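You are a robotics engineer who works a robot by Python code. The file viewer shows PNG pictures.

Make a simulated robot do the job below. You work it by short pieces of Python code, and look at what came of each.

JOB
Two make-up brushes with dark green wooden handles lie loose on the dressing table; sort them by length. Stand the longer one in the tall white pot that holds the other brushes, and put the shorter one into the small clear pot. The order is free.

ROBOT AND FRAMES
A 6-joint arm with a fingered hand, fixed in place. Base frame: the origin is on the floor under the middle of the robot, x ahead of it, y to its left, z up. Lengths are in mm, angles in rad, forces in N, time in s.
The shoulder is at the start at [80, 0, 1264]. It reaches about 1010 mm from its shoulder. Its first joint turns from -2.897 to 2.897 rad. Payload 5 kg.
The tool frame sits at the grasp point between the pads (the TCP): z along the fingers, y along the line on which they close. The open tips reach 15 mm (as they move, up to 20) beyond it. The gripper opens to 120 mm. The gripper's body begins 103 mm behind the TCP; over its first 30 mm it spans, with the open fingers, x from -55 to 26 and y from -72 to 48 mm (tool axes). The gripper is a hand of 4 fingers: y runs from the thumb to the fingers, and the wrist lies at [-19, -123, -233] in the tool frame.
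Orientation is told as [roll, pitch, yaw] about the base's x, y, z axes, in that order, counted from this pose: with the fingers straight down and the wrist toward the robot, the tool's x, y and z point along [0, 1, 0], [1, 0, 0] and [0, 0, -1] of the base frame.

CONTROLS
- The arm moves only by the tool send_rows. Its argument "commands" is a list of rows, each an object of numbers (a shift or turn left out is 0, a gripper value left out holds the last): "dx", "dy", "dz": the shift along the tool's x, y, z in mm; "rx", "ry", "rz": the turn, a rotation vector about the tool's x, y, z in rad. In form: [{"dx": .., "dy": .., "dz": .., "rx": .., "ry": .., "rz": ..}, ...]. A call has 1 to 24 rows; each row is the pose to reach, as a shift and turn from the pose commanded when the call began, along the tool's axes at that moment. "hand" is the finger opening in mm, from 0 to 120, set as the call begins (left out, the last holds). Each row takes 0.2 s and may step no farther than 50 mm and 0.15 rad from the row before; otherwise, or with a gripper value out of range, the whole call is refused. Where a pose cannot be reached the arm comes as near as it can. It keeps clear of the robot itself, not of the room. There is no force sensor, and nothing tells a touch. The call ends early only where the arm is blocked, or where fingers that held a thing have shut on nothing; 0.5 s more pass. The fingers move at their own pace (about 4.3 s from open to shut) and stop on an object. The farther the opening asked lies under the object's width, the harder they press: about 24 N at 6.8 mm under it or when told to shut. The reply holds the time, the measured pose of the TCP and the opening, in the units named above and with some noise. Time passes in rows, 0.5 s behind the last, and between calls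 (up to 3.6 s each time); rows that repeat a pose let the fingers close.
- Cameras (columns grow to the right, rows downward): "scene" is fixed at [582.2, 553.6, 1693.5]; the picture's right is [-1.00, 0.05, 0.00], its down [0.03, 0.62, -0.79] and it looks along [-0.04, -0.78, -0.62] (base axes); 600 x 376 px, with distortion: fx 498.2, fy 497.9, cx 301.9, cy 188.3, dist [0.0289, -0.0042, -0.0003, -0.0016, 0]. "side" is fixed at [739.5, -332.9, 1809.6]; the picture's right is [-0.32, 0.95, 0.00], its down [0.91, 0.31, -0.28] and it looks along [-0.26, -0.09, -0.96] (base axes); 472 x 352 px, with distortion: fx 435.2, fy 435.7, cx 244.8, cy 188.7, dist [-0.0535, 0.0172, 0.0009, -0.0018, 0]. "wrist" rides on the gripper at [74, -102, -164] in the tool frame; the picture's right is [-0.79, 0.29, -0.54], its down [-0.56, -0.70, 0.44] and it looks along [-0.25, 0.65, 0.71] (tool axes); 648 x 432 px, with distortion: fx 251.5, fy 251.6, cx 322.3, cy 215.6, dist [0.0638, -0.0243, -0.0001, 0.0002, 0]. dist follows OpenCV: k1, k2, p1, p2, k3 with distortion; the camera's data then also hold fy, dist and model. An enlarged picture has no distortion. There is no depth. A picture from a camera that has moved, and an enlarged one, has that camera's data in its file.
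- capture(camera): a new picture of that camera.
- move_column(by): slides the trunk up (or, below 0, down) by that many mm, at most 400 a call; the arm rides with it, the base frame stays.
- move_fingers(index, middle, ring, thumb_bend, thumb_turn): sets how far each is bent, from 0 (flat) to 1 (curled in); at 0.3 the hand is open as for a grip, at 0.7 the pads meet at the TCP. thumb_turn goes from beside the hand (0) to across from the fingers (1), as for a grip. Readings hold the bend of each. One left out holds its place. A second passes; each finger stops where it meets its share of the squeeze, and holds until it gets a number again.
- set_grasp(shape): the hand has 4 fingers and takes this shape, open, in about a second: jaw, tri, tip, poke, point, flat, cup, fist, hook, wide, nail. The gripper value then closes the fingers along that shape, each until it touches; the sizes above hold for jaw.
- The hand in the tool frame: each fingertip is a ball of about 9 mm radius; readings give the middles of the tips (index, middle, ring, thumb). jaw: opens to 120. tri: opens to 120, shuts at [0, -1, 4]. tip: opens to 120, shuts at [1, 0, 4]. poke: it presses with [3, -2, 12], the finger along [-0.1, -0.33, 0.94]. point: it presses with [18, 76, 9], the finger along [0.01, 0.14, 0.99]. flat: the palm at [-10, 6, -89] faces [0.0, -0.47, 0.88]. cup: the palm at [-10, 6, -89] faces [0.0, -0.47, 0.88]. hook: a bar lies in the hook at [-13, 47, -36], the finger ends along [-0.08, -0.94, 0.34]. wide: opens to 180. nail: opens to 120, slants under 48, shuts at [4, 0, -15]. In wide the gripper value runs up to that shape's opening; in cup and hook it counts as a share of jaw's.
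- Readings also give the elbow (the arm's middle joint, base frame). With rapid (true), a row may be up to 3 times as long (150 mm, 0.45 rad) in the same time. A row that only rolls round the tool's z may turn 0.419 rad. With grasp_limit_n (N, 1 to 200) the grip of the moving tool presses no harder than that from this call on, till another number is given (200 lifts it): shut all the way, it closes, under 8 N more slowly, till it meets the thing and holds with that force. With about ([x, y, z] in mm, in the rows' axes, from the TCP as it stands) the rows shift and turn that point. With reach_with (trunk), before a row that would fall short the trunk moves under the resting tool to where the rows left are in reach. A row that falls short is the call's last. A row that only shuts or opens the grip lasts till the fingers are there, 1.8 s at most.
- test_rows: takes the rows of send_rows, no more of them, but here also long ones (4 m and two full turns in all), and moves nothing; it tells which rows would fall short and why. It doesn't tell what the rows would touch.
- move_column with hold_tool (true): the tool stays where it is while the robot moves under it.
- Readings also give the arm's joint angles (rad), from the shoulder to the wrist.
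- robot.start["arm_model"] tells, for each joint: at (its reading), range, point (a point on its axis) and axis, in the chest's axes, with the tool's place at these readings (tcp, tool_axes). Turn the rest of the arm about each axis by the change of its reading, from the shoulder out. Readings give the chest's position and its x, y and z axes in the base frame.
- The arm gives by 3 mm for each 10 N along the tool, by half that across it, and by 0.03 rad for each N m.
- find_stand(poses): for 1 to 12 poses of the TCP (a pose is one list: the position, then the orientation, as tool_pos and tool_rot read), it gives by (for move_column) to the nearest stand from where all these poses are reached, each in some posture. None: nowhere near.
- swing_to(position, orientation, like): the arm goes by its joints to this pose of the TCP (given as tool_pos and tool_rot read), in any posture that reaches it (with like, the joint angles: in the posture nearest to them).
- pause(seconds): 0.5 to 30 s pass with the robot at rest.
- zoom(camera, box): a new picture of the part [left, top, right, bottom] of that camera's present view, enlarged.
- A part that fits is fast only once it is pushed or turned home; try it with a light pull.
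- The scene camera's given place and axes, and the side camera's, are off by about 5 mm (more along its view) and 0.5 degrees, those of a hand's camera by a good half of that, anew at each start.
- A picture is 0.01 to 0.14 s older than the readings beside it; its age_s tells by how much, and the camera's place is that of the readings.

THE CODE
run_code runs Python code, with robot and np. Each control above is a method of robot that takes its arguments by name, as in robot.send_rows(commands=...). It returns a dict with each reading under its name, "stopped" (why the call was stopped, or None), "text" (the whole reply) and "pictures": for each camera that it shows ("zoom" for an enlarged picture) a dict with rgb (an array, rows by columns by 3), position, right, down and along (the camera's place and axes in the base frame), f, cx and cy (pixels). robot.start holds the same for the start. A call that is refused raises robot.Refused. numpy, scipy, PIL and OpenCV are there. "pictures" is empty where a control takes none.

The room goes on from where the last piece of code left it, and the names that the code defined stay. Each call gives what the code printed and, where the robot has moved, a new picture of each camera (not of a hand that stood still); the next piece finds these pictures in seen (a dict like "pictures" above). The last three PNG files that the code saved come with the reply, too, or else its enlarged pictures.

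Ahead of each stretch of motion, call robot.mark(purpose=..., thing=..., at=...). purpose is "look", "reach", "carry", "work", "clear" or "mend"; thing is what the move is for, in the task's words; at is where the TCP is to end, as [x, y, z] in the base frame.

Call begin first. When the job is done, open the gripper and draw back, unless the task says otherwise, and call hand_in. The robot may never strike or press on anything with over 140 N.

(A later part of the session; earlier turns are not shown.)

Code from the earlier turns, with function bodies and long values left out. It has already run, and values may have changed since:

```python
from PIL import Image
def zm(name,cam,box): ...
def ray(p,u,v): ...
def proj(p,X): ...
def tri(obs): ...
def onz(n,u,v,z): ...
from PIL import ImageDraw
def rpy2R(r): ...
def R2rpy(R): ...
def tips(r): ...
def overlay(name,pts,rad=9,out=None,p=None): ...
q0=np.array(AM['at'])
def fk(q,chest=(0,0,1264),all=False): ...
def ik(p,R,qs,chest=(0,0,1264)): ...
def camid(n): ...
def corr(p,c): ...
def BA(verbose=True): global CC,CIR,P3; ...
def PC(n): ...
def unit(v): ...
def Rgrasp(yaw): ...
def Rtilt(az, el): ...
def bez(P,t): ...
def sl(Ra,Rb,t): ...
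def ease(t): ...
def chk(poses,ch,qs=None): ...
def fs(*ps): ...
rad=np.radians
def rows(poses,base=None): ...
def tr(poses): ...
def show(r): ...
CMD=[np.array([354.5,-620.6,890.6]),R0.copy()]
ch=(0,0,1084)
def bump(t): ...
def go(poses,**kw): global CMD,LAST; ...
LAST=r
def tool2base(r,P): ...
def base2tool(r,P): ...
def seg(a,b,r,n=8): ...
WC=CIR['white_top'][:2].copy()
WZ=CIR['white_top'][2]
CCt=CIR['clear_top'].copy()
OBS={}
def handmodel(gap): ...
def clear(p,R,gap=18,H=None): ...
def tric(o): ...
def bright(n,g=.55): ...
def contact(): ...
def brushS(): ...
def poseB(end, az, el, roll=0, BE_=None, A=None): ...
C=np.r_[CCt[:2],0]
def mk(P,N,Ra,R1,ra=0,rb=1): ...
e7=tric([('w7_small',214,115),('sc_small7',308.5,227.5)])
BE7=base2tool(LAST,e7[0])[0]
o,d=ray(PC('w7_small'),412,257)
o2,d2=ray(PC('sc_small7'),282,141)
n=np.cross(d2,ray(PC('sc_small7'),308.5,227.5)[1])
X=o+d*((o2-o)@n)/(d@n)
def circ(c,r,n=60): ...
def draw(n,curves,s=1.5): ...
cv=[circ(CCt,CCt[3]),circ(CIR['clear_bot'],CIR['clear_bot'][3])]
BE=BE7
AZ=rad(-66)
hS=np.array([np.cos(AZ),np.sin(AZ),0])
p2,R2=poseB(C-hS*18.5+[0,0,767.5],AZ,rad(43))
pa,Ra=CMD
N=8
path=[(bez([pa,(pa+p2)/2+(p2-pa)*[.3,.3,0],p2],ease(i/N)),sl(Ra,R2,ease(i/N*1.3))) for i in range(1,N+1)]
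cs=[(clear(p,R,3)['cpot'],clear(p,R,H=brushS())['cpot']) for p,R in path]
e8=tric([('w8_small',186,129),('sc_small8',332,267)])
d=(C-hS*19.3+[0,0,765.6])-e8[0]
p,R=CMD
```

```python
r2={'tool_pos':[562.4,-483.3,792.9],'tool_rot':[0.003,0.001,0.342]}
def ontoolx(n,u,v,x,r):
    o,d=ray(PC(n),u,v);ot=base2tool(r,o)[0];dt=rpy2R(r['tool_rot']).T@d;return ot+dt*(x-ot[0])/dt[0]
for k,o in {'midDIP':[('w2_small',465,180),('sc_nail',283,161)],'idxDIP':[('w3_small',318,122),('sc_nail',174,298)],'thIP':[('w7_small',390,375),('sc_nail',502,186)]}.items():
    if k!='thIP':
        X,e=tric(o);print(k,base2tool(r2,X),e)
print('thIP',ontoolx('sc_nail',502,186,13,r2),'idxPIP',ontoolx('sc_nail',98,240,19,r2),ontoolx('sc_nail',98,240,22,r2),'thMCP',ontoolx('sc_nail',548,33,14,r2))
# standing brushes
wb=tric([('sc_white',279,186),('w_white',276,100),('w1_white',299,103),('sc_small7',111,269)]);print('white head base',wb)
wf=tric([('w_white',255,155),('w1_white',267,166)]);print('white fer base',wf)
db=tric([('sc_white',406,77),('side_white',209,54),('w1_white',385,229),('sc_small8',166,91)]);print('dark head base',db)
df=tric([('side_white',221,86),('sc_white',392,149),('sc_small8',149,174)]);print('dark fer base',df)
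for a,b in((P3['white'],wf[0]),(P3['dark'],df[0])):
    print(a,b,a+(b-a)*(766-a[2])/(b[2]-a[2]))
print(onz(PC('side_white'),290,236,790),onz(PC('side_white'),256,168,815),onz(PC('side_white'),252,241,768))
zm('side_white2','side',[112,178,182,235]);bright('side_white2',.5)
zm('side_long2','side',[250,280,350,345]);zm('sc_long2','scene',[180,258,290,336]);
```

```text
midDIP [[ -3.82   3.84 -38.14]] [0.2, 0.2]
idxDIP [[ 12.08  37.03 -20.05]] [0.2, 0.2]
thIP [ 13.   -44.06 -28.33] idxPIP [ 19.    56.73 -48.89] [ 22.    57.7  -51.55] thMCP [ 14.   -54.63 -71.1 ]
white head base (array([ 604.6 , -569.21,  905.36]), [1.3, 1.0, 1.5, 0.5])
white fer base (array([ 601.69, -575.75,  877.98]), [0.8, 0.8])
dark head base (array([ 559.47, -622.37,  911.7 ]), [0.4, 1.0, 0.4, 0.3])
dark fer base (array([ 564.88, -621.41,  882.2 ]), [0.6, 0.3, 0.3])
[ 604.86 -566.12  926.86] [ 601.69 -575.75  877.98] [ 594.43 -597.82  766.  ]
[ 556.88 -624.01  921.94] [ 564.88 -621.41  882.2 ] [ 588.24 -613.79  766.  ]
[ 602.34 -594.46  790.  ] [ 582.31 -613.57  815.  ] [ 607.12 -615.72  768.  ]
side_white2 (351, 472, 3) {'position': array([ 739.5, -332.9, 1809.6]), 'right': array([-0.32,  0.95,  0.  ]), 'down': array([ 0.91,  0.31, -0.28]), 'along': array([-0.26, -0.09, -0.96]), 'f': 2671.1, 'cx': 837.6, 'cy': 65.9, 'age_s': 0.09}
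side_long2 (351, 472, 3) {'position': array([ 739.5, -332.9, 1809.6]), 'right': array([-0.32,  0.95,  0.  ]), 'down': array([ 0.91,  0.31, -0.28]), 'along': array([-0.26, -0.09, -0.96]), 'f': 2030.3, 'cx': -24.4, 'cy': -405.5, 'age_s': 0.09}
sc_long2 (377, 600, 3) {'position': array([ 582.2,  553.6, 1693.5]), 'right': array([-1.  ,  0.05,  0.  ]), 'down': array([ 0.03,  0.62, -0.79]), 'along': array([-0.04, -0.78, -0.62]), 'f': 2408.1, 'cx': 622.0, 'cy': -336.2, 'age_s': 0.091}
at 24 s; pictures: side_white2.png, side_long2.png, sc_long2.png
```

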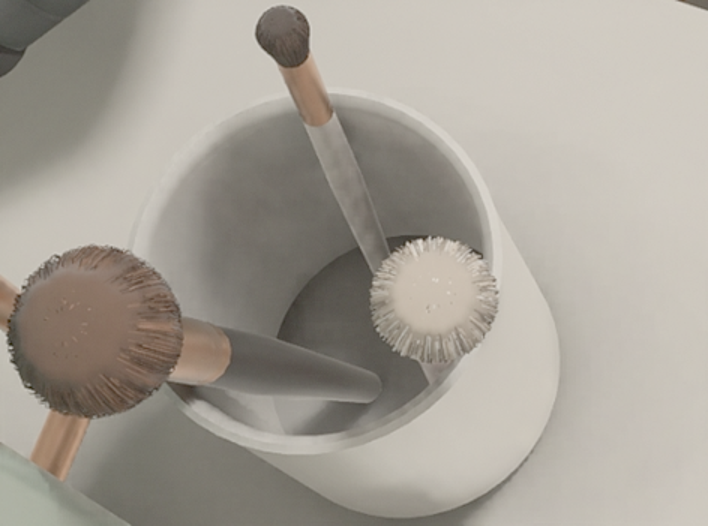

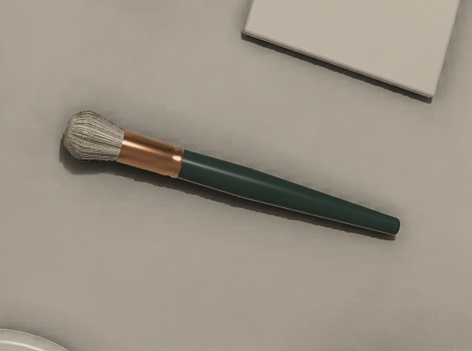

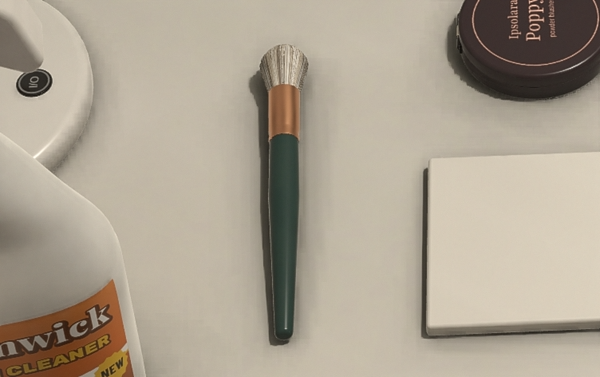

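```python
TZ=760.
def prof(pts,n=40):
    pts=np.array(pts,float);z=np.linspace(pts[0,2],pts[-1,2],n)
    return np.stack([np.interp(z,pts[:,2],pts[:,i]) for i in range(4)],1)
OBS['white']=prof([[601,-598,768,4],[603,-582,850,7],[603.7,-576,878,6.5],[604.6,-569.7,905,6.4],[604.9,-566.1,927,14.8]])
OBS['dark']=prof([[588.2,-613.8,768,2.6],[564.9,-621.4,882,4.2],[559.3,-622.8,911,4],[556.9,-624,924,6.6]])
OBS['brown']=prof([[607,-615.7,768,5],[623,-622.5,855,10.5],[626.8,-624,878,9.5],[633,-628,910,9.5],[637.5,-631.4,939,20]])
OBS['short']=np.array(seg(C-hS*20+[0,0,765],C-hS*20+[0,0,765]+90*(hS*np.cos(.69)+[0,0,np.sin(.69)]),4.3,25))
def handmodel(gap):
    g=gap/2+9.8
    H=seg([4.5,g-.5,-15],[4,g+18.5,-20],9.6,5)+seg([4,g+18.5,-20],[8,g*.7+43,-46],11,5)+seg([8,g*.7+43,-46],[14,40,-92],12,6)
    H+=seg([3,-g-.5,-16.5],[3,-g-25,-28],10.8,5)+seg([3,-g-25,-28],[3,-g*.6-43,-66],12,5)+seg([3,-g*.6-38,-75],[4,-42,-105],19,5)
    H+=seg([-11,-4,-55],[-12,4,-38],9.5,3)+seg([-12,4,-38],[-11,42,-44],10.5,5)+seg([-11,42,-44],[-12,42,-95],12,5)
    H+=seg([-33,-7,-65],[-34,2,-46],9.5,3)+seg([-34,2,-46],[-36,36,-48],10.5,4)+seg([-36,36,-48],[-40,38,-95],12,5)
    for x in(-40,-25,-10,8): H+=seg([x,28,-105],[x,-45,-140],20,8)
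    H+=seg([-19,-55,-148],[-19,-123,-233],41,10)+seg([-19,-123,-233],[-19,-123,-233],55,1)
    H+=seg([15,-85,-175],[74,-102,-164],8,6)+seg([76,-108,-170],[76,-108,-170],24,1)
    return np.array(H)
a_l=unit(P3['l_tip']-P3['l_end']);az_l=np.arctan2(a_l[1],a_l[0])
SL=129
LA=unit([-1,0,-.04]);LE=np.array([4,-.5,-15.5])-LA*SL
def brushL():
    s=np.linspace(4,159,45);r=np.interp(s,[0,85,112,142,159],[4.7,8.6,7.8,7.8,12.8]);return np.c_[LE+s[:,None]*LA,r]
def placeL(th,rend,zend,rrim,twist):
    u=np.array([np.cos(th),np.sin(th),0]);e=np.r_[WC,zend]+u*rend;top=np.r_[WC,WZ]+u*rrim;a=unit(top-e)
    el=np.arctan2(a[2],-(a@u))
    return poseB(e,th-np.pi,el,twist,LE,LA)
def cl2(p,R,H,keys=('wpot','white','dark','brown')):
    W=p+H[:,:3]@R.T
    return [round(float((np.linalg.norm(W[:,None]-OBS[k][None,:,:3],axis=2)-H[:,3][:,None]-OBS[k][None,:,3]).min()),1) for k in keys]
Hc=handmodel(14)[:60];Ho=handmodel(26)[:60]
for th in (142,146,150):
  for tw in (-8,0,8):
    out=[]
    for rend,zend,rr in ((16,769,31),(12,785,30),(10,800,29),(12,820,27)):
        p,R=placeL(rad(th),rend,zend,rr,rad(tw));out.append(cl2(p,R,Hc)[:3])
    p,R=placeL(rad(th),16,769,31,rad(tw))
    print(th,tw,out,'open',cl2(p,R,Ho)[:3],'brush',cl2(p,R,brushL()),ik(p,R,LAST['joint angles'],ch))
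for n,o in {'mirror_r':[('scene',157,200)],'nozzle':[('scene',183,273)]}.items():
    o_,d_=ray(corr(seen['scene'],CC['scene']),*o[0][1:])
    for y in(-60,-180,-262,-340): print(n,o_+d_*(y-o_[1])/d_[1])
```

```text
142 -8 [[8.5, -3.5, 7.1], [23.2, -6.7, 8.9], [37.0, -8.0, 10.5], [56.8, 2.4, 19.7]] open [8.7, -4.4, 4.5] brush [3.0, 5.8, 7.4, 16.9] (array([ 1.12,  0.59,  0.  ,  1.48,  1.33, -1.  , -2.64]), np.float64(3.7326389210158256e-13))
142 0 [[8.8, 1.3, 4.0], [23.5, -1.8, 5.5], [37.3, -3.0, 7.1], [57.1, 5.6, 17.3]] open [8.9, -0.2, 1.5] brush [3.0, 5.8, 7.4, 16.9] (array([ 1.15,  0.66,  0.  ,  1.36,  1.45, -1.15, -2.74]), np.float64(1.2991696641598023e-12))
142 8 [[8.5, 5.0, 0.1], [23.2, 2.9, 1.4], [37.0, 2.0, 3.2], [56.7, 9.2, 14.8]] open [8.4, 3.5, -2.4] brush [3.0, 5.8, 7.4, 16.9] (array([ 1.18,  0.74,  0.  ,  1.21,  1.53, -1.3 , -2.83]), np.float64(1.616497123887918e-13))
146 -8 [[8.5, -1.4, 4.3], [23.3, -4.3, 5.9], [37.0, -5.2, 7.3], [56.8, 4.6, 17.1]] open [8.6, -2.0, 1.8] brush [2.9, 6.6, 6.5, 16.9] (array([ 1.14,  0.63,  0.  ,  1.42,  1.4 , -1.07, -2.69]), np.float64(4.166298862910474e-12))
146 0 [[8.8, 3.5, 1.3], [23.5, 0.6, 2.6], [37.4, -0.2, 4.0], [57.1, 8.0, 14.9]] open [9.0, 2.4, -1.1] brush [2.9, 6.6, 6.5, 16.9] (array([ 1.17,  0.7 ,  0.  ,  1.28,  1.5 , -1.22, -2.79]), np.float64(1.1496646639048373e-12))
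146 8 [[8.5, 7.6, -2.4], [23.2, 5.4, -1.5], [37.0, 4.8, 0.1], [56.7, 11.7, 12.6]] open [8.5, 6.2, -5.1] brush [2.9, 6.6, 6.5, 16.9] (array([ 1.19,  0.79,  0.  ,  1.11,  1.57, -1.37, -2.88]), np.float64(4.6481359613526756e-11))
150 -8 [[8.6, 0.9, 1.7], [23.3, -1.7, 3.0], [37.0, -2.3, 4.2], [56.8, 7.0, 14.6]] open [8.6, 0.6, -0.9] brush [2.9, 7.4, 5.7, 16.8] (array([ 1.16,  0.66,  0.  ,  1.34,  1.47, -1.15, -2.74]), np.float64(2.9466202493092914e-13))
150 0 [[8.8, 5.9, -1.4], [23.5, 3.1, -0.1], [37.4, 2.7, 1.1], [57.1, 10.5, 12.7]] open [8.9, 5.1, -3.7] brush [2.9, 7.4, 5.7, 16.8] (array([ 1.18,  0.75,  0.  ,  1.19,  1.55, -1.3 , -2.84]), np.float64(4.291210483768751e-13))
150 8 [[8.5, 10.2, -4.8], [23.2, 8.0, -4.2], [37.0, 7.7, -2.8], [56.7, 14.4, 10.7]] open [8.5, 8.8, -7.5] brush [2.9, 7.4, 5.7, 16.8] (array([ 1.2 ,  0.85,  0.  ,  1.  ,  1.6 , -1.45, -2.94]), np.float64(1.9905708950131585e-12))
mirror_r [ 774.46  -60.   1185.5 ]
mirror_r [ 811.7 -180.  1086.7]
mirror_r [ 837.15 -262.   1019.19]
mirror_r [ 861.36 -340.    954.97]
nozzle [ 757.56  -60.   1014.62]
nozzle [ 791.51 -180.    882.5 ]
nozzle [ 814.71 -262.    792.21]
nozzle [ 836.78 -340.    706.33]
at 24 s; pictures: none, as the robot has not moved
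```

```python
for el in (0,-10,-15,-20):
    for z in (775,810,850):
        print(el,z,ik(np.array([700,-250,z]),Rtilt(az_l,rad(el)),q0,ch))
pa,Ra=CMD
Rm=Rtilt(rad(-80),rad(22));pm=np.array([535,-405,865.])
nrm=unit(-hS*np.sin(.69)+np.array([0,0,np.cos(.69)]))
path=mk([pa,pa+nrm*110,[405,-640,900],[430,-490,885],pm],20,Ra,Rm,.1,1)
q=LAST['joint angles'];pp=pa
for p,R in path:
    c=clear(p,R,24);q,e=ik(p,R,q,ch)
    print(p.round(),round(np.linalg.norm(p-pp)),min(c,key=c.get),min(c.values()),q,round(e,1));pp=p
print(clear(pm,Rm,130))
print(tr(path)['text'])
```

```text
0 775 (array([ 0.51,  0.72,  0.  ,  1.61,  0.33, -1.75, -0.4 ]), np.float64(2.8683249939980507e-13))
0 810 (array([ 0.51,  0.77,  0.  ,  1.63,  0.33, -1.82, -0.38]), np.float64(2.65029579582096e-13))
0 850 (array([ 0.51,  0.84,  0.  ,  1.63,  0.34, -1.89, -0.35]), np.float64(6.667168773681108e-13))
-10 775 (array([ 0.56,  0.75,  0.  ,  1.51,  0.49, -1.76, -0.34]), np.float64(2.5813851845188055e-13))
-10 810 (array([ 0.56,  0.8 ,  0.  ,  1.53,  0.5 , -1.82, -0.3 ]), np.float64(3.509987035425114e-13))
-10 850 (array([ 0.56,  0.87,  0.  ,  1.54,  0.51, -1.88, -0.27]), np.float64(3.7680644942831703e-13))
-15 775 (array([ 0.59,  0.77,  0.  ,  1.46,  0.57, -1.76, -0.31]), np.float64(1.7122497529847815e-13))
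-15 810 (array([ 0.59,  0.82,  0.  ,  1.48,  0.57, -1.82, -0.27]), np.float64(2.8863222402403353e-13))
-15 850 (array([ 0.59,  0.88,  0.  ,  1.49,  0.58, -1.88, -0.23]), np.float64(1.9463991910337202e-13))
-20 775 (array([ 0.61,  0.78,  0.  ,  1.4 ,  0.64, -1.76, -0.29]), np.float64(2.1842136455262895e-13))
-20 810 (array([ 0.61,  0.83,  0.  ,  1.42,  0.65, -1.81, -0.24]), np.float64(1.1488661105697602e-13))
-20 850 (array([ 0.61,  0.89,  0.  ,  1.43,  0.66, -1.87, -0.2 ]), np.float64(4.4465339777864774e-13))
[ 526. -782.  813.] 3 cpot 10.7 [ 1.2   1.08  0.    0.71  0.81 -1.03 -2.04] 0.0
[ 524. -776.  820.] 9 short 17.5 [ 1.2   1.06  0.    0.79  0.79 -1.06 -2.  ] 0.0
[ 519. -767.  830.] 15 cpot 28.3 [ 1.2   1.02  0.    0.89  0.77 -1.11 -1.94] 0.0
[ 511. -754.  842.] 19 wpot 40.2 [ 1.2   0.99  0.    1.    0.74 -1.18 -1.87] 0.0
[ 501. -738.  855.] 23 wpot 35.4 [ 1.2   0.96  0.    1.12  0.71 -1.26 -1.79] 0.0
[ 488. -717.  866.] 27 dark 33.5 [ 1.21  0.92  0.    1.25  0.68 -1.35 -1.7 ] 0.0
[ 475. -692.  876.] 29 dark 28.8 [ 1.21  0.89  0.    1.37  0.66 -1.44 -1.62] 0.0
[ 463. -664.  883.] 31 dark 36.6 [ 1.21  0.85  0.    1.5   0.65 -1.53 -1.53] 0.0
[ 454. -633.  886.] 33 dark 55.8 [ 1.2   0.82  0.    1.61  0.63 -1.62 -1.45] 0.0
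[ 449. -600.  888.] 33 dark 70.2 [ 1.19  0.79  0.    1.72  0.62 -1.71 -1.36] 0.0
[ 448. -567.  887.] 33 wpot 83.0 [ 1.16  0.76  0.    1.81  0.6  -1.78 -1.27] 0.0
[ 453. -535.  885.] 33 wpot 96.1 [ 1.12  0.73  0.    1.89  0.57 -1.85 -1.19] 0.0
[ 462. -505.  882.] 31 white 100.2 [ 1.08  0.72  0.    1.94  0.54 -1.9  -1.12] 0.0
[ 474. -478.  878.] 29 white 103.7 [ 1.03  0.71  0.    1.98  0.51 -1.93 -1.05] 0.0
[ 488. -456.  875.] 27 white 108.6 [ 0.98  0.7   0.    1.99  0.48 -1.96 -0.99] 0.0
[ 502. -437.  872.] 23 table 113.8 [ 0.93  0.7   0.    2.    0.45 -1.98 -0.94] 0.0
[ 515. -423.  869.] 19 table 111.3 [ 0.89  0.7   0.    1.99  0.43 -1.99 -0.9 ] 0.0
[ 526. -413.  867.] 15 table 109.3 [ 0.86  0.71  0.    1.98  0.41 -1.99 -0.87] 0.0
[ 533. -407.  865.] 9 table 108.1 [ 0.85  0.71  0.    1.97  0.4  -1.99 -0.86] 0.0
[ 535. -405.  865.] 3 table 107.6 [ 0.84  0.71  0.    1.97  0.4  -1.99 -0.85] 0.0
{'wpot': 147.5, 'cpot': 314.4, 'white': 128.7, 'brown': 195.4, 'dark': 188.9, 'handle': 233.7, 'fridge': 218.4, 'short': 328.7, 'table': 107.6}
every row is in reach
fingertips at the last pose, as now bent (base frame): [[554.0, -393.0, 876.0], [529.0, -395.0, 921.0], [528.0, -412.0, 938.0], [512.0, -400.0, 879.0]]
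at 24 s; pictures: scene, wrist, side
```

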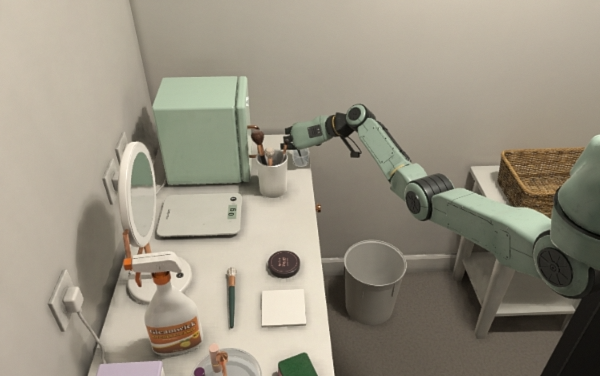

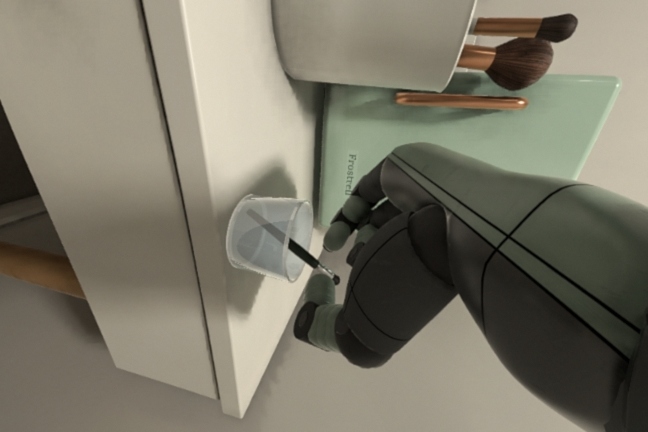

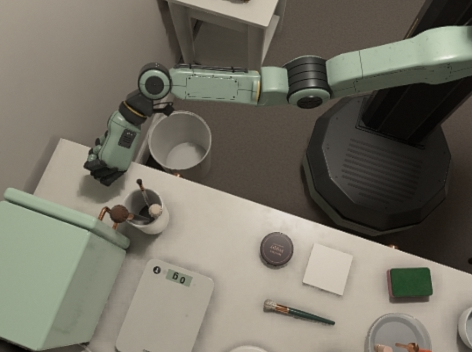

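```python
Rm=Rtilt(rad(-78),rad(20));pm=np.array([560,-405,845.])
path=mk([pa,pa+nrm*110,[405,-640,900],[445,-495,875],pm],20,Ra,Rm,.1,1)
print(min(min(clear(p,R,24).values()) for p,R in path[2:]))
Rl=Rtilt(az_l,rad(-15))
nxt=mk([pm,[640,-335,835],[700,-260,830],[700,-250,800]],16,Rm,Rl,0,1)
q=LAST['joint angles'];qq=[]
for p,R in path+nxt: q,e=ik(p,R,q,ch);qq.append(q[5])
print(np.array(qq))
assert min(qq)>-1.985
robot.mark(purpose='clear',thing='shorter make-up brush',at=[float(v) for v in pm])
go(path)
robot.mark(purpose='reach',thing='longer make-up brush',at=[700,-250,775])
r=robot.set_grasp(shape='tip');show(r);LAST=r
zm('side_clear2','side',[75,135,145,187]);zm('sc_clear2','scene',[270,130,334,177]);zm('w10_long','wrist',[130,0,370,170]);
```

```text
28.3
[-1.03 -1.06 -1.11 -1.18 -1.26 -1.35 -1.45 -1.54 -1.63 -1.71 -1.78 -1.83 -1.87 -1.9  -1.92 -1.93 -1.93 -1.93 -1.93 -1.93 -1.93 -1.93 -1.93 -1.93
 -1.93 -1.93 -1.92 -1.91 -1.9  -1.88 -1.87 -1.85 -1.83 -1.82 -1.8  -1.8 ]
{'stopped': None, 'time': 27.9, 'tool_pos': [559.9, -405.8, 845.5], 'tool_rot': [-0.348, -0.002, 0.212], 'finger_gap': 23.7, 'shape': 'nail', 'bend': [0.72, 0.93, 0.95, 0.48, 1.0], 'fingertips': [[4.1, 21.4, -13.5], [-10.4, -4.2, -56.2], [-33.1, -7.6, -66.1], [3.0, -22.4, -16.2]], 'joint angles': [0.819, 0.712, 0.0, 1.874, 0.414, -1.929, -0.867], 'elbow': [283.3, -215.6, 800.6], "joints allow a turn about the tool's z of": [2.269, -0.175], 'trunk travel left (down, up)': [-363.0, 477.0], 'chest position': [0.2, -0.6, 1083.9]}
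cmd [ 560. -405.  845.] [-0.35  0.    0.21] err [-0.1 -0.8  0.5] [ 0.08 -0.1   0.15]
{'stopped': None, 'time': 28.8, 'tool_pos': [560.0, -405.8, 845.4], 'tool_rot': [-0.348, -0.002, 0.212], 'finger_gap': 111.9, 'shape': 'tip', 'bend': [0.31, 0.93, 0.95, 0.33, 0.97], 'fingertips': [[-0.2, 65.8, 3.8], [-10.4, -4.2, -56.2], [-33.1, -7.6, -66.1], [1.2, -68.1, 2.6]], 'joint angles': [0.819, 0.712, 0.0, 1.874, 0.415, -1.929, -0.867], 'elbow': [282.1, -218.7, 798.2], 'trunk travel left (down, up)': [-363.0, 477.0], 'chest position': [0.2, -0.6, 1083.9]}
side_clear2 (351, 472, 3) {'position': array([ 739.5, -332.9, 1809.6]), 'right': array([-0.32,  0.95,  0.  ]), 'down': array([ 0.91,  0.31, -0.28]), 'along': array([-0.26, -0.09, -0.96]), 'f': 2892.9, 'cx': 1136.2, 'cy': 360.9, 'age_s': 0.075}
sc_clear2 (377, 600, 3) {'position': array([ 582.2,  553.6, 1693.5]), 'right': array([-1.  ,  0.05,  0.  ]), 'down': array([ 0.03,  0.62, -0.79]), 'along': array([-0.04, -0.78, -0.62]), 'f': 3986.3, 'cx': 298.9, 'cy': 466.7, 'age_s': 0.053}
w10_long (436, 648, 3) {'position': array([ 432.9, -304.8,  974. ]), 'right': array([ 0.4 , -0.49,  0.78]), 'down': array([-0.54, -0.81, -0.23]), 'along': array([ 0.74, -0.33, -0.58]), 'f': 668.4, 'cx': 509.2, 'cy': 553.9, 'age_s': 0.046}
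at 29 s; pictures: scene, wrist, side, side_clear2.png, sc_clear2.png, w10_long.png
```

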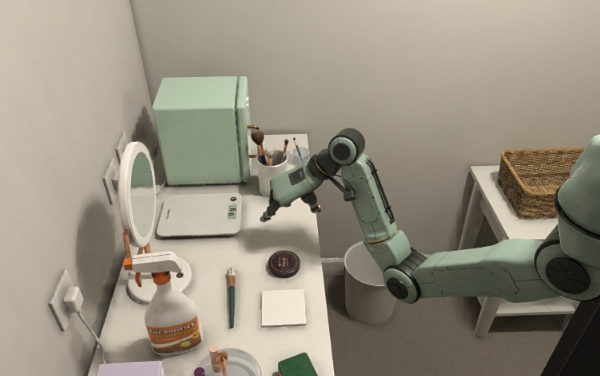

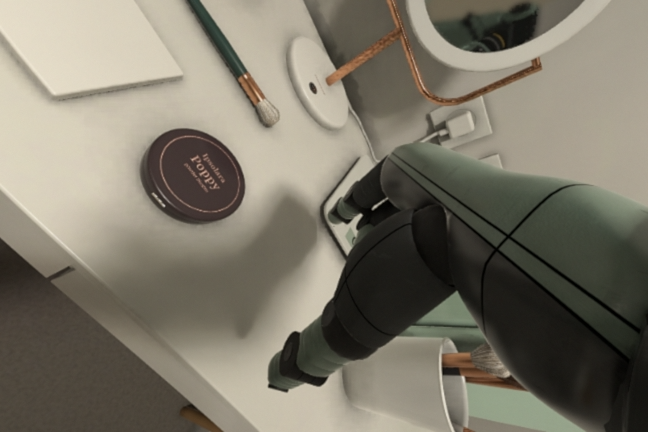

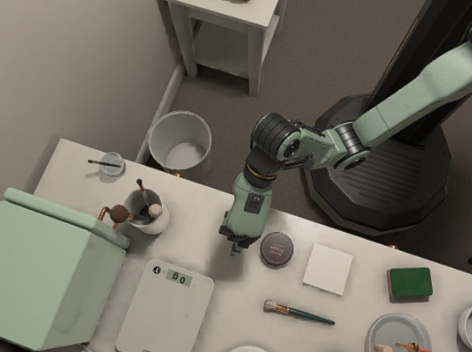

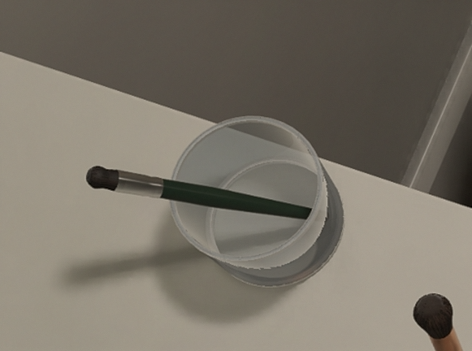

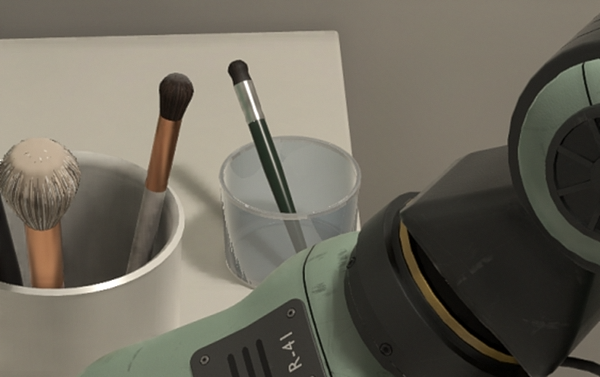

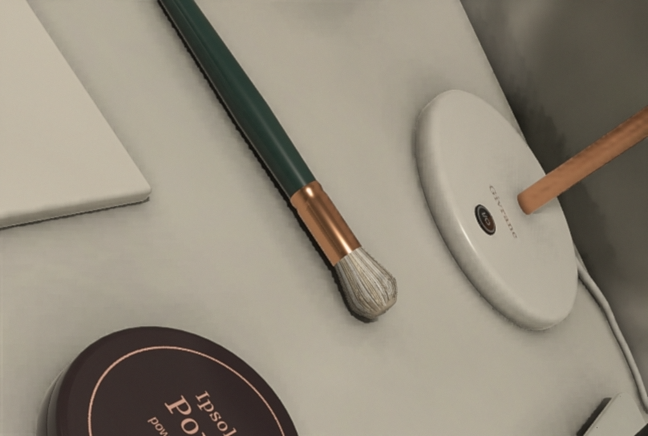

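```python
print(proj(PC('w10_long'),np.array([P3[k] for k in('l_fer','l_fer2','io','pad_c1')])))
Rl=Rtilt(az_l,rad(-16))
gl=P3['l_end']+a_l*SL;print(gl)
MIDT=np.array([1,0,4.])
pl=gl-Rl@MIDT
path=mk([CMD[0],[640,-335,835],pl+[0,-10,58],pl+[0,0,26]],16,CMD[1],Rl,0,1)
go(path,hand=32);print(tips(LAST))
zm('w11_long','wrist',[200,130,420,340]);zm('sc_long11','scene',[185,235,305,335]);zm('side_long11','side',[240,265,350,350]);
```

```text
[[305.95 190.5 ]
 [349.61 255.81]
 [484.78 219.71]
 [154.9  190.68]]
[ 700.55 -248.15  771.65]
{'stopped': None, 'time': 34.5, 'tool_pos': [700.7, -250.6, 801.5], 'tool_rot': [0.282, 0.002, 0.055], 'finger_gap': 31.4, 'shape': 'tip', 'bend': [0.59, 0.93, 0.95, 0.6, 1.0], 'fingertips': [[1.3, 25.0, 4.8], [-11.7, -4.0, -54.8], [-33.3, -9.0, -65.2], [0.2, -25.6, 4.2]], 'joint angles': [0.595, 0.81, 0.0, 1.459, 0.588, -1.801, -0.279], 'elbow': [347.0, -178.8, 833.7], "joints allow a turn about the tool's z of": [1.222, -1.222], 'trunk travel left (down, up)': [-363.0, 477.0], 'chest position': [0.1, -0.7, 1083.9]}
cmd [ 700.65 -250.21  801.22] [0.28 0.   0.05] err [ 0.05 -0.39  0.28] [0.15 0.12 0.17]
[[ 725.51 -246.65  797.2 ]
 [ 698.26 -277.26  850.89]
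 [ 694.58 -301.14  854.88]
 [ 675.06 -250.65  797.57]]
w11_long (436, 648, 3) {'position': array([ 597.2, -231.1,  978.1]), 'right': array([ 0.34, -0.89,  0.3 ]), 'down': array([-0.68, -0.45, -0.58]), 'along': array([ 0.65, -0.01, -0.76]), 'f': 528.6, 'cx': 349.0, 'cy': 178.4, 'age_s': 0.05}
sc_long11 (377, 600, 3) {'position': array([ 582.2,  553.6, 1693.5]), 'right': array([-1.  ,  0.05,  0.  ]), 'down': array([ 0.03,  0.62, -0.79]), 'along': array([-0.04, -0.78, -0.62]), 'f': 1878.4, 'cx': 513.6, 'cy': -175.7, 'age_s': 0.073}
side_long11 (351, 472, 3) {'position': array([ 739.5, -332.9, 1809.6]), 'right': array([-0.32,  0.95,  0.  ]), 'down': array([ 0.91,  0.31, -0.28]), 'along': array([-0.26, -0.09, -0.96]), 'f': 1766.2, 'cx': 29.6, 'cy': -309.8, 'age_s': 0.072}
at 35 s; pictures: scene, wrist, side, w11_long.png, sc_long11.png, side_long11.png
```

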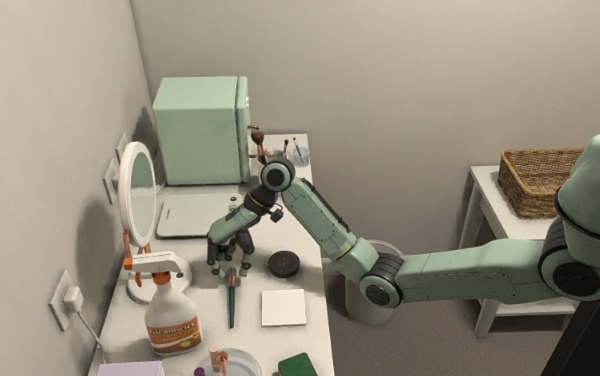

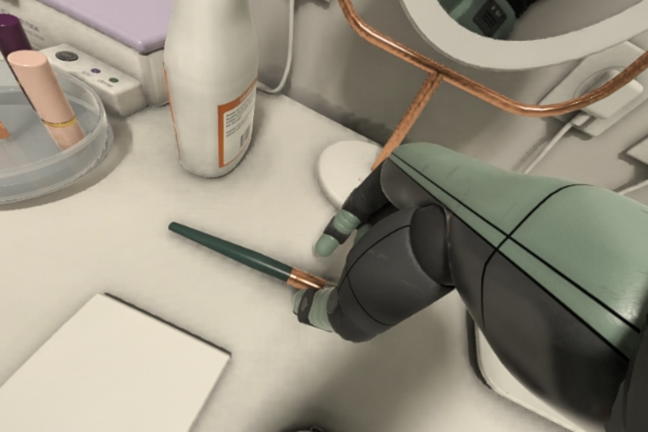

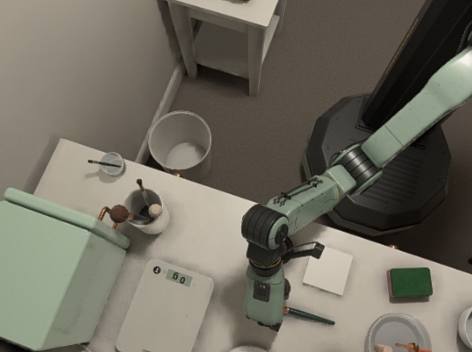

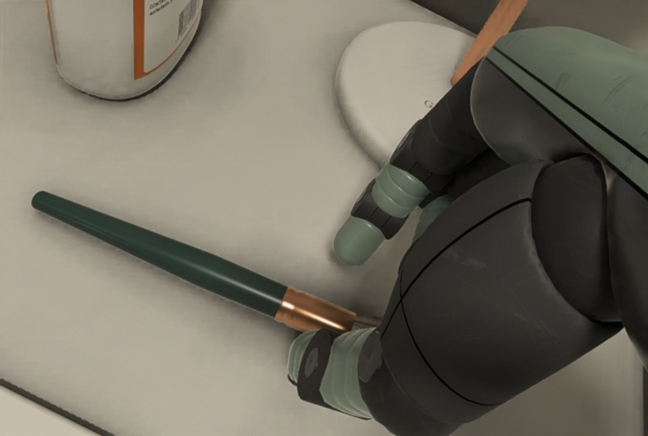

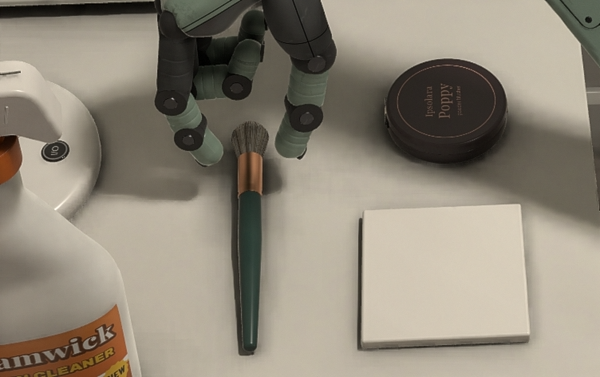

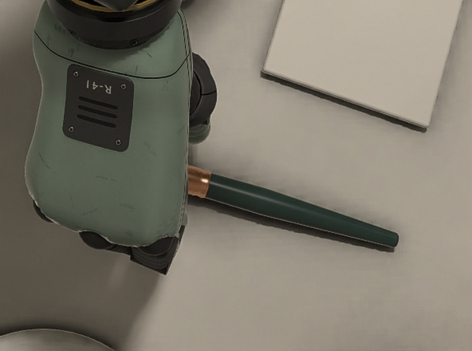

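```python
r11=dict(LAST)
print(tric([('w11_long',281,303),('sc_long11',250,195),('side_long11',209,185)]),P3['l_fer'])
print(tric([('w11_long',351,248),('sc_long11',208,151)]),tips(LAST)[0])
p,R=CMD
go([(p+[0.2,0,-26.2*ease(i/4)],R) for i in range(1,5)]);print(tips(LAST))
go([tuple(CMD)]*2,hand=0,grasp_limit_n=12);print(tips(LAST))
zm('w12_long','wrist',[230,180,400,320]);zm('sc_long12','scene',[195,245,275,300]);bright('w12_long',.8);bright('sc_long12',.8)
```

```text
(array([ 699.21, -230.54,  772.41]), [0.6, 0.4, 0.6]) [ 699.4  -231.18  771.01]
(array([ 723.81, -246.6 ,  796.17]), [1.1, 1.1]) [ 725.51 -246.65  797.2 ]
{'stopped': None, 'time': 35.8, 'tool_pos': [700.7, -249.3, 775.9], 'tool_rot': [0.28, 0.002, 0.055], 'finger_gap': 31.5, 'shape': 'tip', 'bend': [0.59, 0.93, 0.95, 0.6, 1.0], 'fingertips': [[1.3, 25.0, 4.8], [-11.7, -4.0, -54.8], [-33.3, -9.0, -65.2], [0.2, -25.6, 4.2]], 'joint angles': [0.593, 0.775, 0.0, 1.445, 0.579, -1.759, -0.305], 'elbow': [342.0, -176.2, 818.8], "joints allow a turn about the tool's z of": [1.396, -1.047], 'trunk travel left (down, up)': [-363.0, 477.0], 'chest position': [-0.1, -0.5, 1083.9]}
cmd [ 700.85 -250.21  775.02] [0.28 0.   0.05] err [-0.15  0.91  0.88] [0.04 0.12 0.17]
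[[ 725.51 -245.35  771.6 ]
 [ 698.26 -275.86  825.34]
 [ 694.57 -299.73  829.38]
 [ 675.06 -249.36  771.97]]
{'stopped': None, 'time': 37.9, 'tool_pos': [702.0, -249.9, 776.0], 'tool_rot': [0.28, 0.0, 0.055], 'finger_gap': 12.1, 'shape': 'tip', 'bend': [0.66, 0.99, 1.0, 0.66, 1.0], 'fingertips': [[2.6, 14.0, 5.0], [-10.7, -4.8, -65.5], [-33.8, -7.2, -74.9], [-0.3, -14.5, 2.6]], 'joint angles': [0.593, 0.773, 0.0, 1.445, 0.581, -1.759, -0.307], 'elbow': [342.0, -176.2, 818.8], "joints allow a turn about the tool's z of": [1.396, -1.047], 'trunk travel left (down, up)': [-363.0, 477.0], 'chest position': [0.1, -0.5, 1083.9]}
cmd [ 700.85 -250.21  775.02] [0.28 0.   0.05] err [1.15 0.31 0.98] [0.04 0.   0.17]
[[ 715.77 -245.26  771.91]
 [ 698.77 -278.51  835.99]
 [ 697.73 -303.4   838.64]
 [ 687.5  -250.27  773.42]]
w12_long (436, 648, 3) {'position': array([ 597.8, -230.9,  953.1]), 'right': array([ 0.34, -0.89,  0.3 ]), 'down': array([-0.68, -0.45, -0.58]), 'along': array([ 0.65, -0.01, -0.76]), 'f': 790.1, 'cx': 346.4, 'cy': 111.6, 'age_s': 0.051}
sc_long12 (377, 600, 3) {'position': array([ 582.2,  553.6, 1693.5]), 'right': array([-1.  ,  0.05,  0.  ]), 'down': array([ 0.03,  0.62, -0.79]), 'along': array([-0.04, -0.78, -0.62]), 'f': 3412.7, 'cx': 756.9, 'cy': -388.2, 'age_s': 0.074}
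at 38 s; pictures: scene, wrist, side, w12_long.png, sc_long12.png
```

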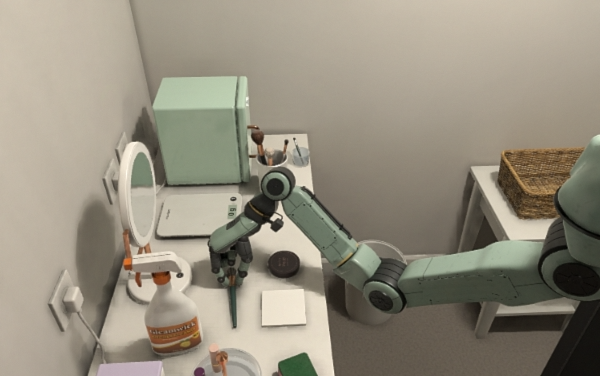

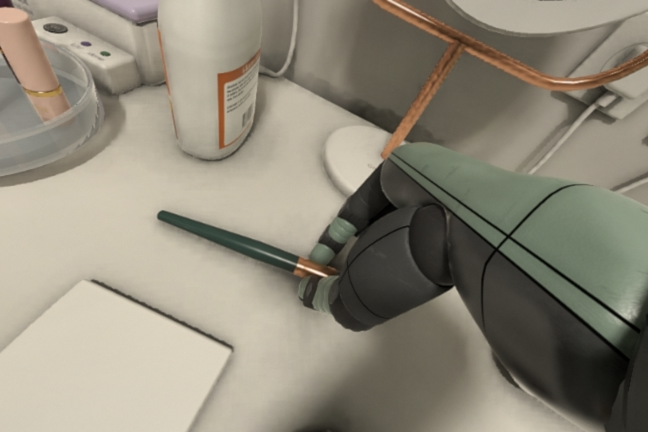

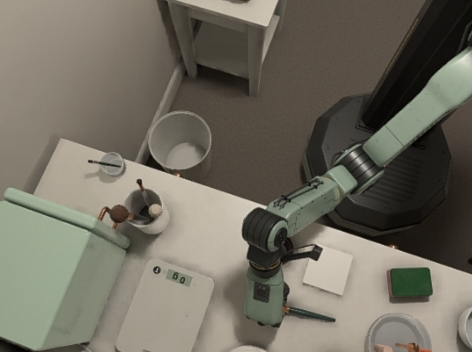

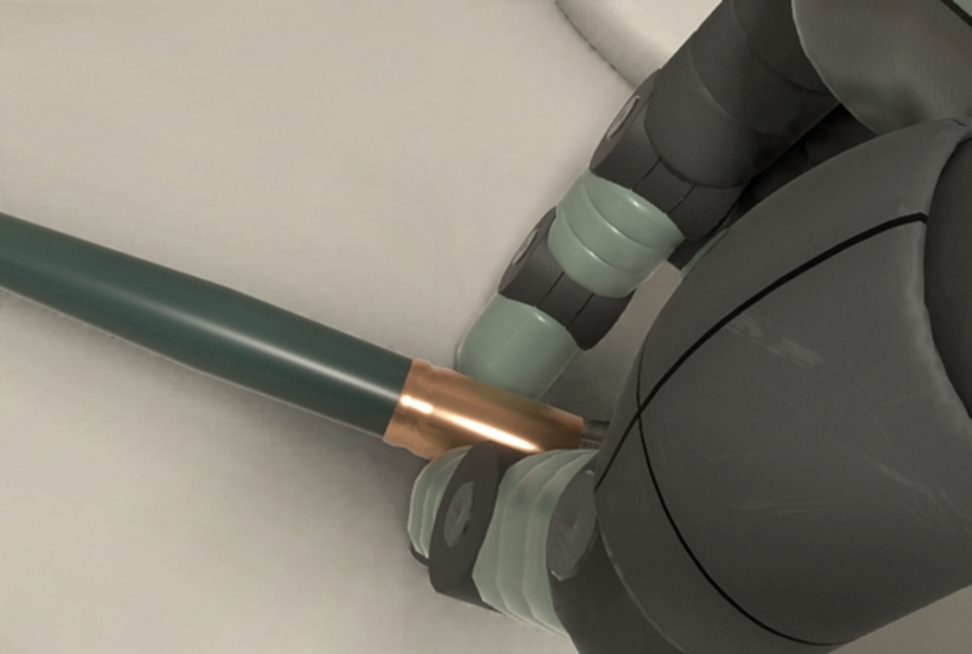

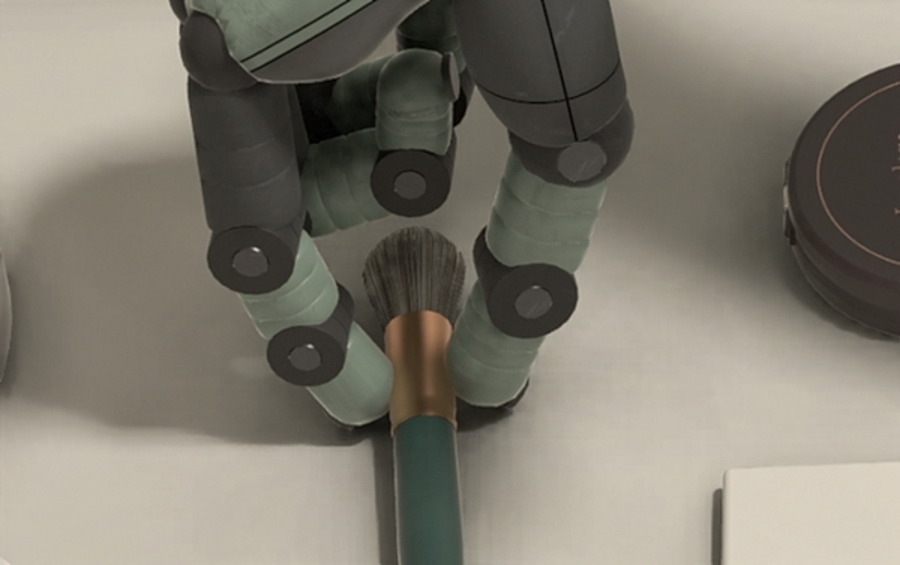

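```python
r12=dict(LAST)
for k,(u,v),x in (('iDIP',(304,356),12),('iPIP',(252,260),16),('tIP',(533,301),11),('tMCP',(581,160),14),('mDIP',(410,184),-3)):
    print(k,ontoolx('sc_long12',u/1.5,v/1.5,x,r12))
print([base2tool(r12,tric([('w12_long',a[0]/1.5,a[1]/1.5),('sc_long12',b[0]/1.5,b[1]/1.5)])[0]) for a,b in (((527,245),(304,356)),((622,117),(252,260)),((459,513),(533,301)),((568,525),(581,160)))])
zm('w12_b','wrist',[140,170,350,310]);zm('sc_long12b','scene',[185,270,285,335]);zm('side_long12','side',[270,290,350,345]);
```

```text
iDIP [12.   22.97 -9.63]
iPIP [ 16.    32.09 -38.57]
tIP [ 11.   -30.06 -19.04]
tMCP [ 14.   -43.45 -57.11]
mDIP [ -3.    -3.48 -44.08]
[array([[ 13.19,  23.29, -11.03]]), array([[ 17.39,  32.25, -40.06]]), array([[ 11.71, -29.77, -19.77]]), array([[ 15.95, -43.36, -58.41]])]
w12_b (436, 648, 3) {'position': array([ 597.8, -230.9,  953.1]), 'right': array([ 0.34, -0.89,  0.3 ]), 'down': array([-0.68, -0.45, -0.58]), 'along': array([ 0.65, -0.01, -0.76]), 'f': 789.6, 'cx': 559.5, 'cy': 142.5, 'age_s': 0.051}
sc_long12b (377, 600, 3) {'position': array([ 582.2,  553.6, 1693.5]), 'right': array([-1.  ,  0.05,  0.  ]), 'down': array([ 0.03,  0.62, -0.79]), 'along': array([-0.04, -0.78, -0.62]), 'f': 2888.0, 'cx': 686.2, 'cy': -472.6, 'age_s': 0.074}
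side_long12 (351, 472, 3) {'position': array([ 739.5, -332.9, 1809.6]), 'right': array([-0.32,  0.95,  0.  ]), 'down': array([ 0.91,  0.31, -0.28]), 'along': array([-0.26, -0.09, -0.96]), 'f': 2534.1, 'cx': -147.5, 'cy': -578.9, 'age_s': 0.073}
at 38 s; pictures: w12_b.png, sc_long12b.png, side_long12.png
```

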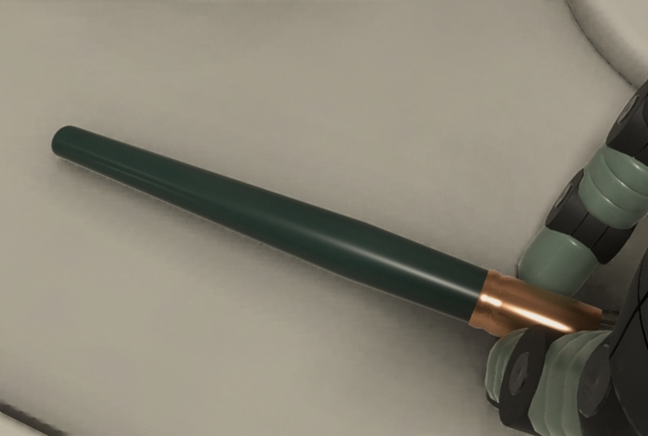

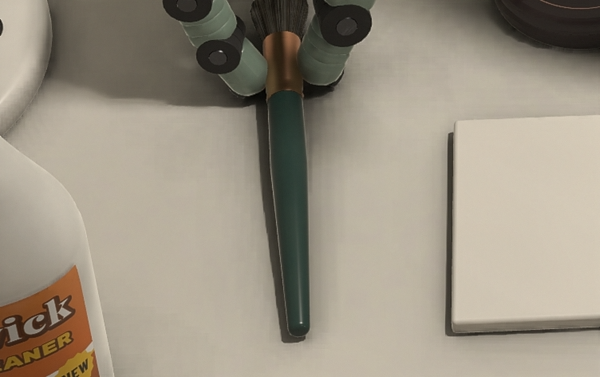

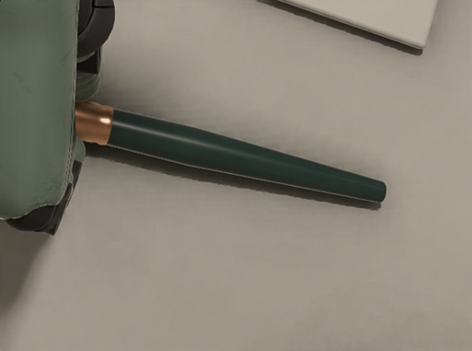

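```python
e=tric([('w12_b',57,139),('sc_long12b',299,331),('side_long12',386,192)]);f=tric([('w12_b',478,297),('sc_long12b',285,98),('side_long12',111,127)]);print(e,f)
LE=base2tool(r12,e[0])[0];LF=base2tool(r12,f[0])[0];LA=unit(LF-LE);print(LE,LF,LA,np.linalg.norm(LF-LE))
def handmodel(gap):
    o=(gap-12)/2*1.12
    H=seg([2.5,14+o,5],[4,23+.8*o,-10.5],9.4,5)+seg([4,23+.8*o,-10.5],[7,32+.6*o,-39.5],10.3,6)+seg([7,32+.6*o,-39.5],[14,38,-92],12,8)
    H+=seg([0,-14.5-o,2.6],[2,-30-.8*o,-19.5],10.5,6)+seg([2,-30-.8*o,-19.5],[4,-43-.5*o,-58],12,6)+seg([4,-40-.5*o,-70],[4,-38,-105],19,5)
    H+=seg([-11,-4,-60],[-12,0,-41],10,3)+seg([-12,0,-41],[-11,38,-42],10.5,5)+seg([-11,38,-42],[-12,42,-95],12,5)
    H+=seg([-33,-7,-68],[-34,0,-48],10,3)+seg([-34,0,-48],[-36,34,-48],10.5,4)+seg([-36,34,-48],[-40,38,-95],12,5)
    for x in(-40,-25,-10,8): H+=seg([x,28,-105],[x,-45,-140],20,8)
    H+=seg([-19,-55,-148],[-19,-123,-233],41,10)+seg([-19,-123,-233],[-19,-123,-233],55,1)
    H+=seg([15,-85,-175],[74,-102,-164],8,6)+seg([76,-108,-170],[76,-108,-170],24,1)
    return np.array(H)
Hc=handmodel(12);Ho=handmodel(26)
for th in (141,144,147):
  for tw in (-10,-5,0):
    out=[]
    for rend,zend,rr in ((15,769,31),(11,785,30),(10,800,29),(12,820,27)):
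        p,R=placeL(rad(th),rend,zend,rr,rad(tw));out.append(cl2(p,R,Hc)[:3])
    p,R=placeL(rad(th),15,769,31,rad(tw))
    print(th,tw,out,'open',cl2(p,R,Ho)[:3],'brush',cl2(p,R,brushL()),ik(p,R,LAST['joint angles'],ch)[0])
```

```text
(array([ 686.67, -120.4 ,  767.24]), [0.4, 0.1, 0.4]) (array([ 697.83, -230.84,  772.12]), [0.6, 0.1, 0.7])
[122.66  -8.19  44.38] [17.44 -3.11  9.05] [-0.95  0.05 -0.32] 111.10535182375118
141 -10 [[8.2, 3.0, 11.8], [22.7, 2.5, 14.5], [36.5, 0.8, 15.5], [56.2, 8.0, 23.4]] open [7.5, -3.7, 7.0] brush [3.0, 4.9, 7.0, 16.0] [ 1.11  0.61  0.    1.62  1.06 -1.14 -2.17]
141 -5 [[8.4, 3.6, 11.1], [22.9, 3.5, 13.8], [36.7, 1.5, 14.8], [56.4, 8.4, 22.8]] open [7.8, -2.4, 5.5] brush [3.0, 4.9, 7.0, 16.0] [ 1.14  0.65  0.    1.55  1.15 -1.22 -2.25]
141 0 [[8.4, 4.3, 10.4], [22.9, 4.2, 13.1], [36.7, 2.2, 14.1], [56.3, 8.9, 22.3]] open [8.3, -0.8, 4.2] brush [3.0, 4.9, 7.0, 16.0] [ 1.16  0.69  0.    1.48  1.22 -1.29 -2.33]
144 -10 [[8.3, 4.8, 9.9], [22.7, 4.4, 12.4], [36.5, 3.0, 13.3], [56.2, 9.8, 21.4]] open [7.5, -1.8, 5.0] brush [3.0, 5.5, 6.4, 16.0] [ 1.13  0.63  0.    1.57  1.12 -1.19 -2.22]
144 -5 [[8.4, 5.4, 9.2], [22.9, 5.3, 11.7], [36.7, 3.6, 12.6], [56.4, 10.3, 20.9]] open [7.9, -0.4, 3.5] brush [3.0, 5.5, 6.4, 16.0] [ 1.15  0.67  0.    1.5   1.2  -1.26 -2.3 ]
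144 0 [[8.4, 6.2, 8.5], [22.9, 6.1, 11.0], [36.7, 4.4, 11.9], [56.3, 10.9, 20.4]] open [8.3, 1.2, 2.2] brush [3.0, 5.5, 6.4, 16.0] [ 1.17  0.72  0.    1.42  1.27 -1.33 -2.37]
147 -10 [[8.2, 6.5, 7.9], [22.7, 6.4, 10.4], [36.5, 5.0, 11.1], [56.2, 11.7, 19.5]] open [7.5, 0.1, 2.9] brush [3.0, 6.1, 5.7, 15.9] [ 1.15  0.66  0.    1.53  1.18 -1.23 -2.27]
147 -5 [[8.5, 7.2, 7.2], [22.9, 7.2, 9.7], [36.7, 5.7, 10.4], [56.4, 12.2, 19.0]] open [7.8, 1.5, 1.5] brush [3.0, 6.1, 5.7, 15.9] [ 1.17  0.7   0.    1.45  1.25 -1.3  -2.34]
147 0 [[8.4, 8.0, 6.6], [22.9, 8.0, 8.8], [36.6, 6.5, 9.8], [56.3, 12.8, 18.6]] open [8.3, 3.2, 0.2] brush [3.0, 6.1, 5.7, 15.9] [ 1.19  0.75  0.    1.36  1.32 -1.38 -2.42]
at 38 s; pictures: none, as the robot has not moved
```

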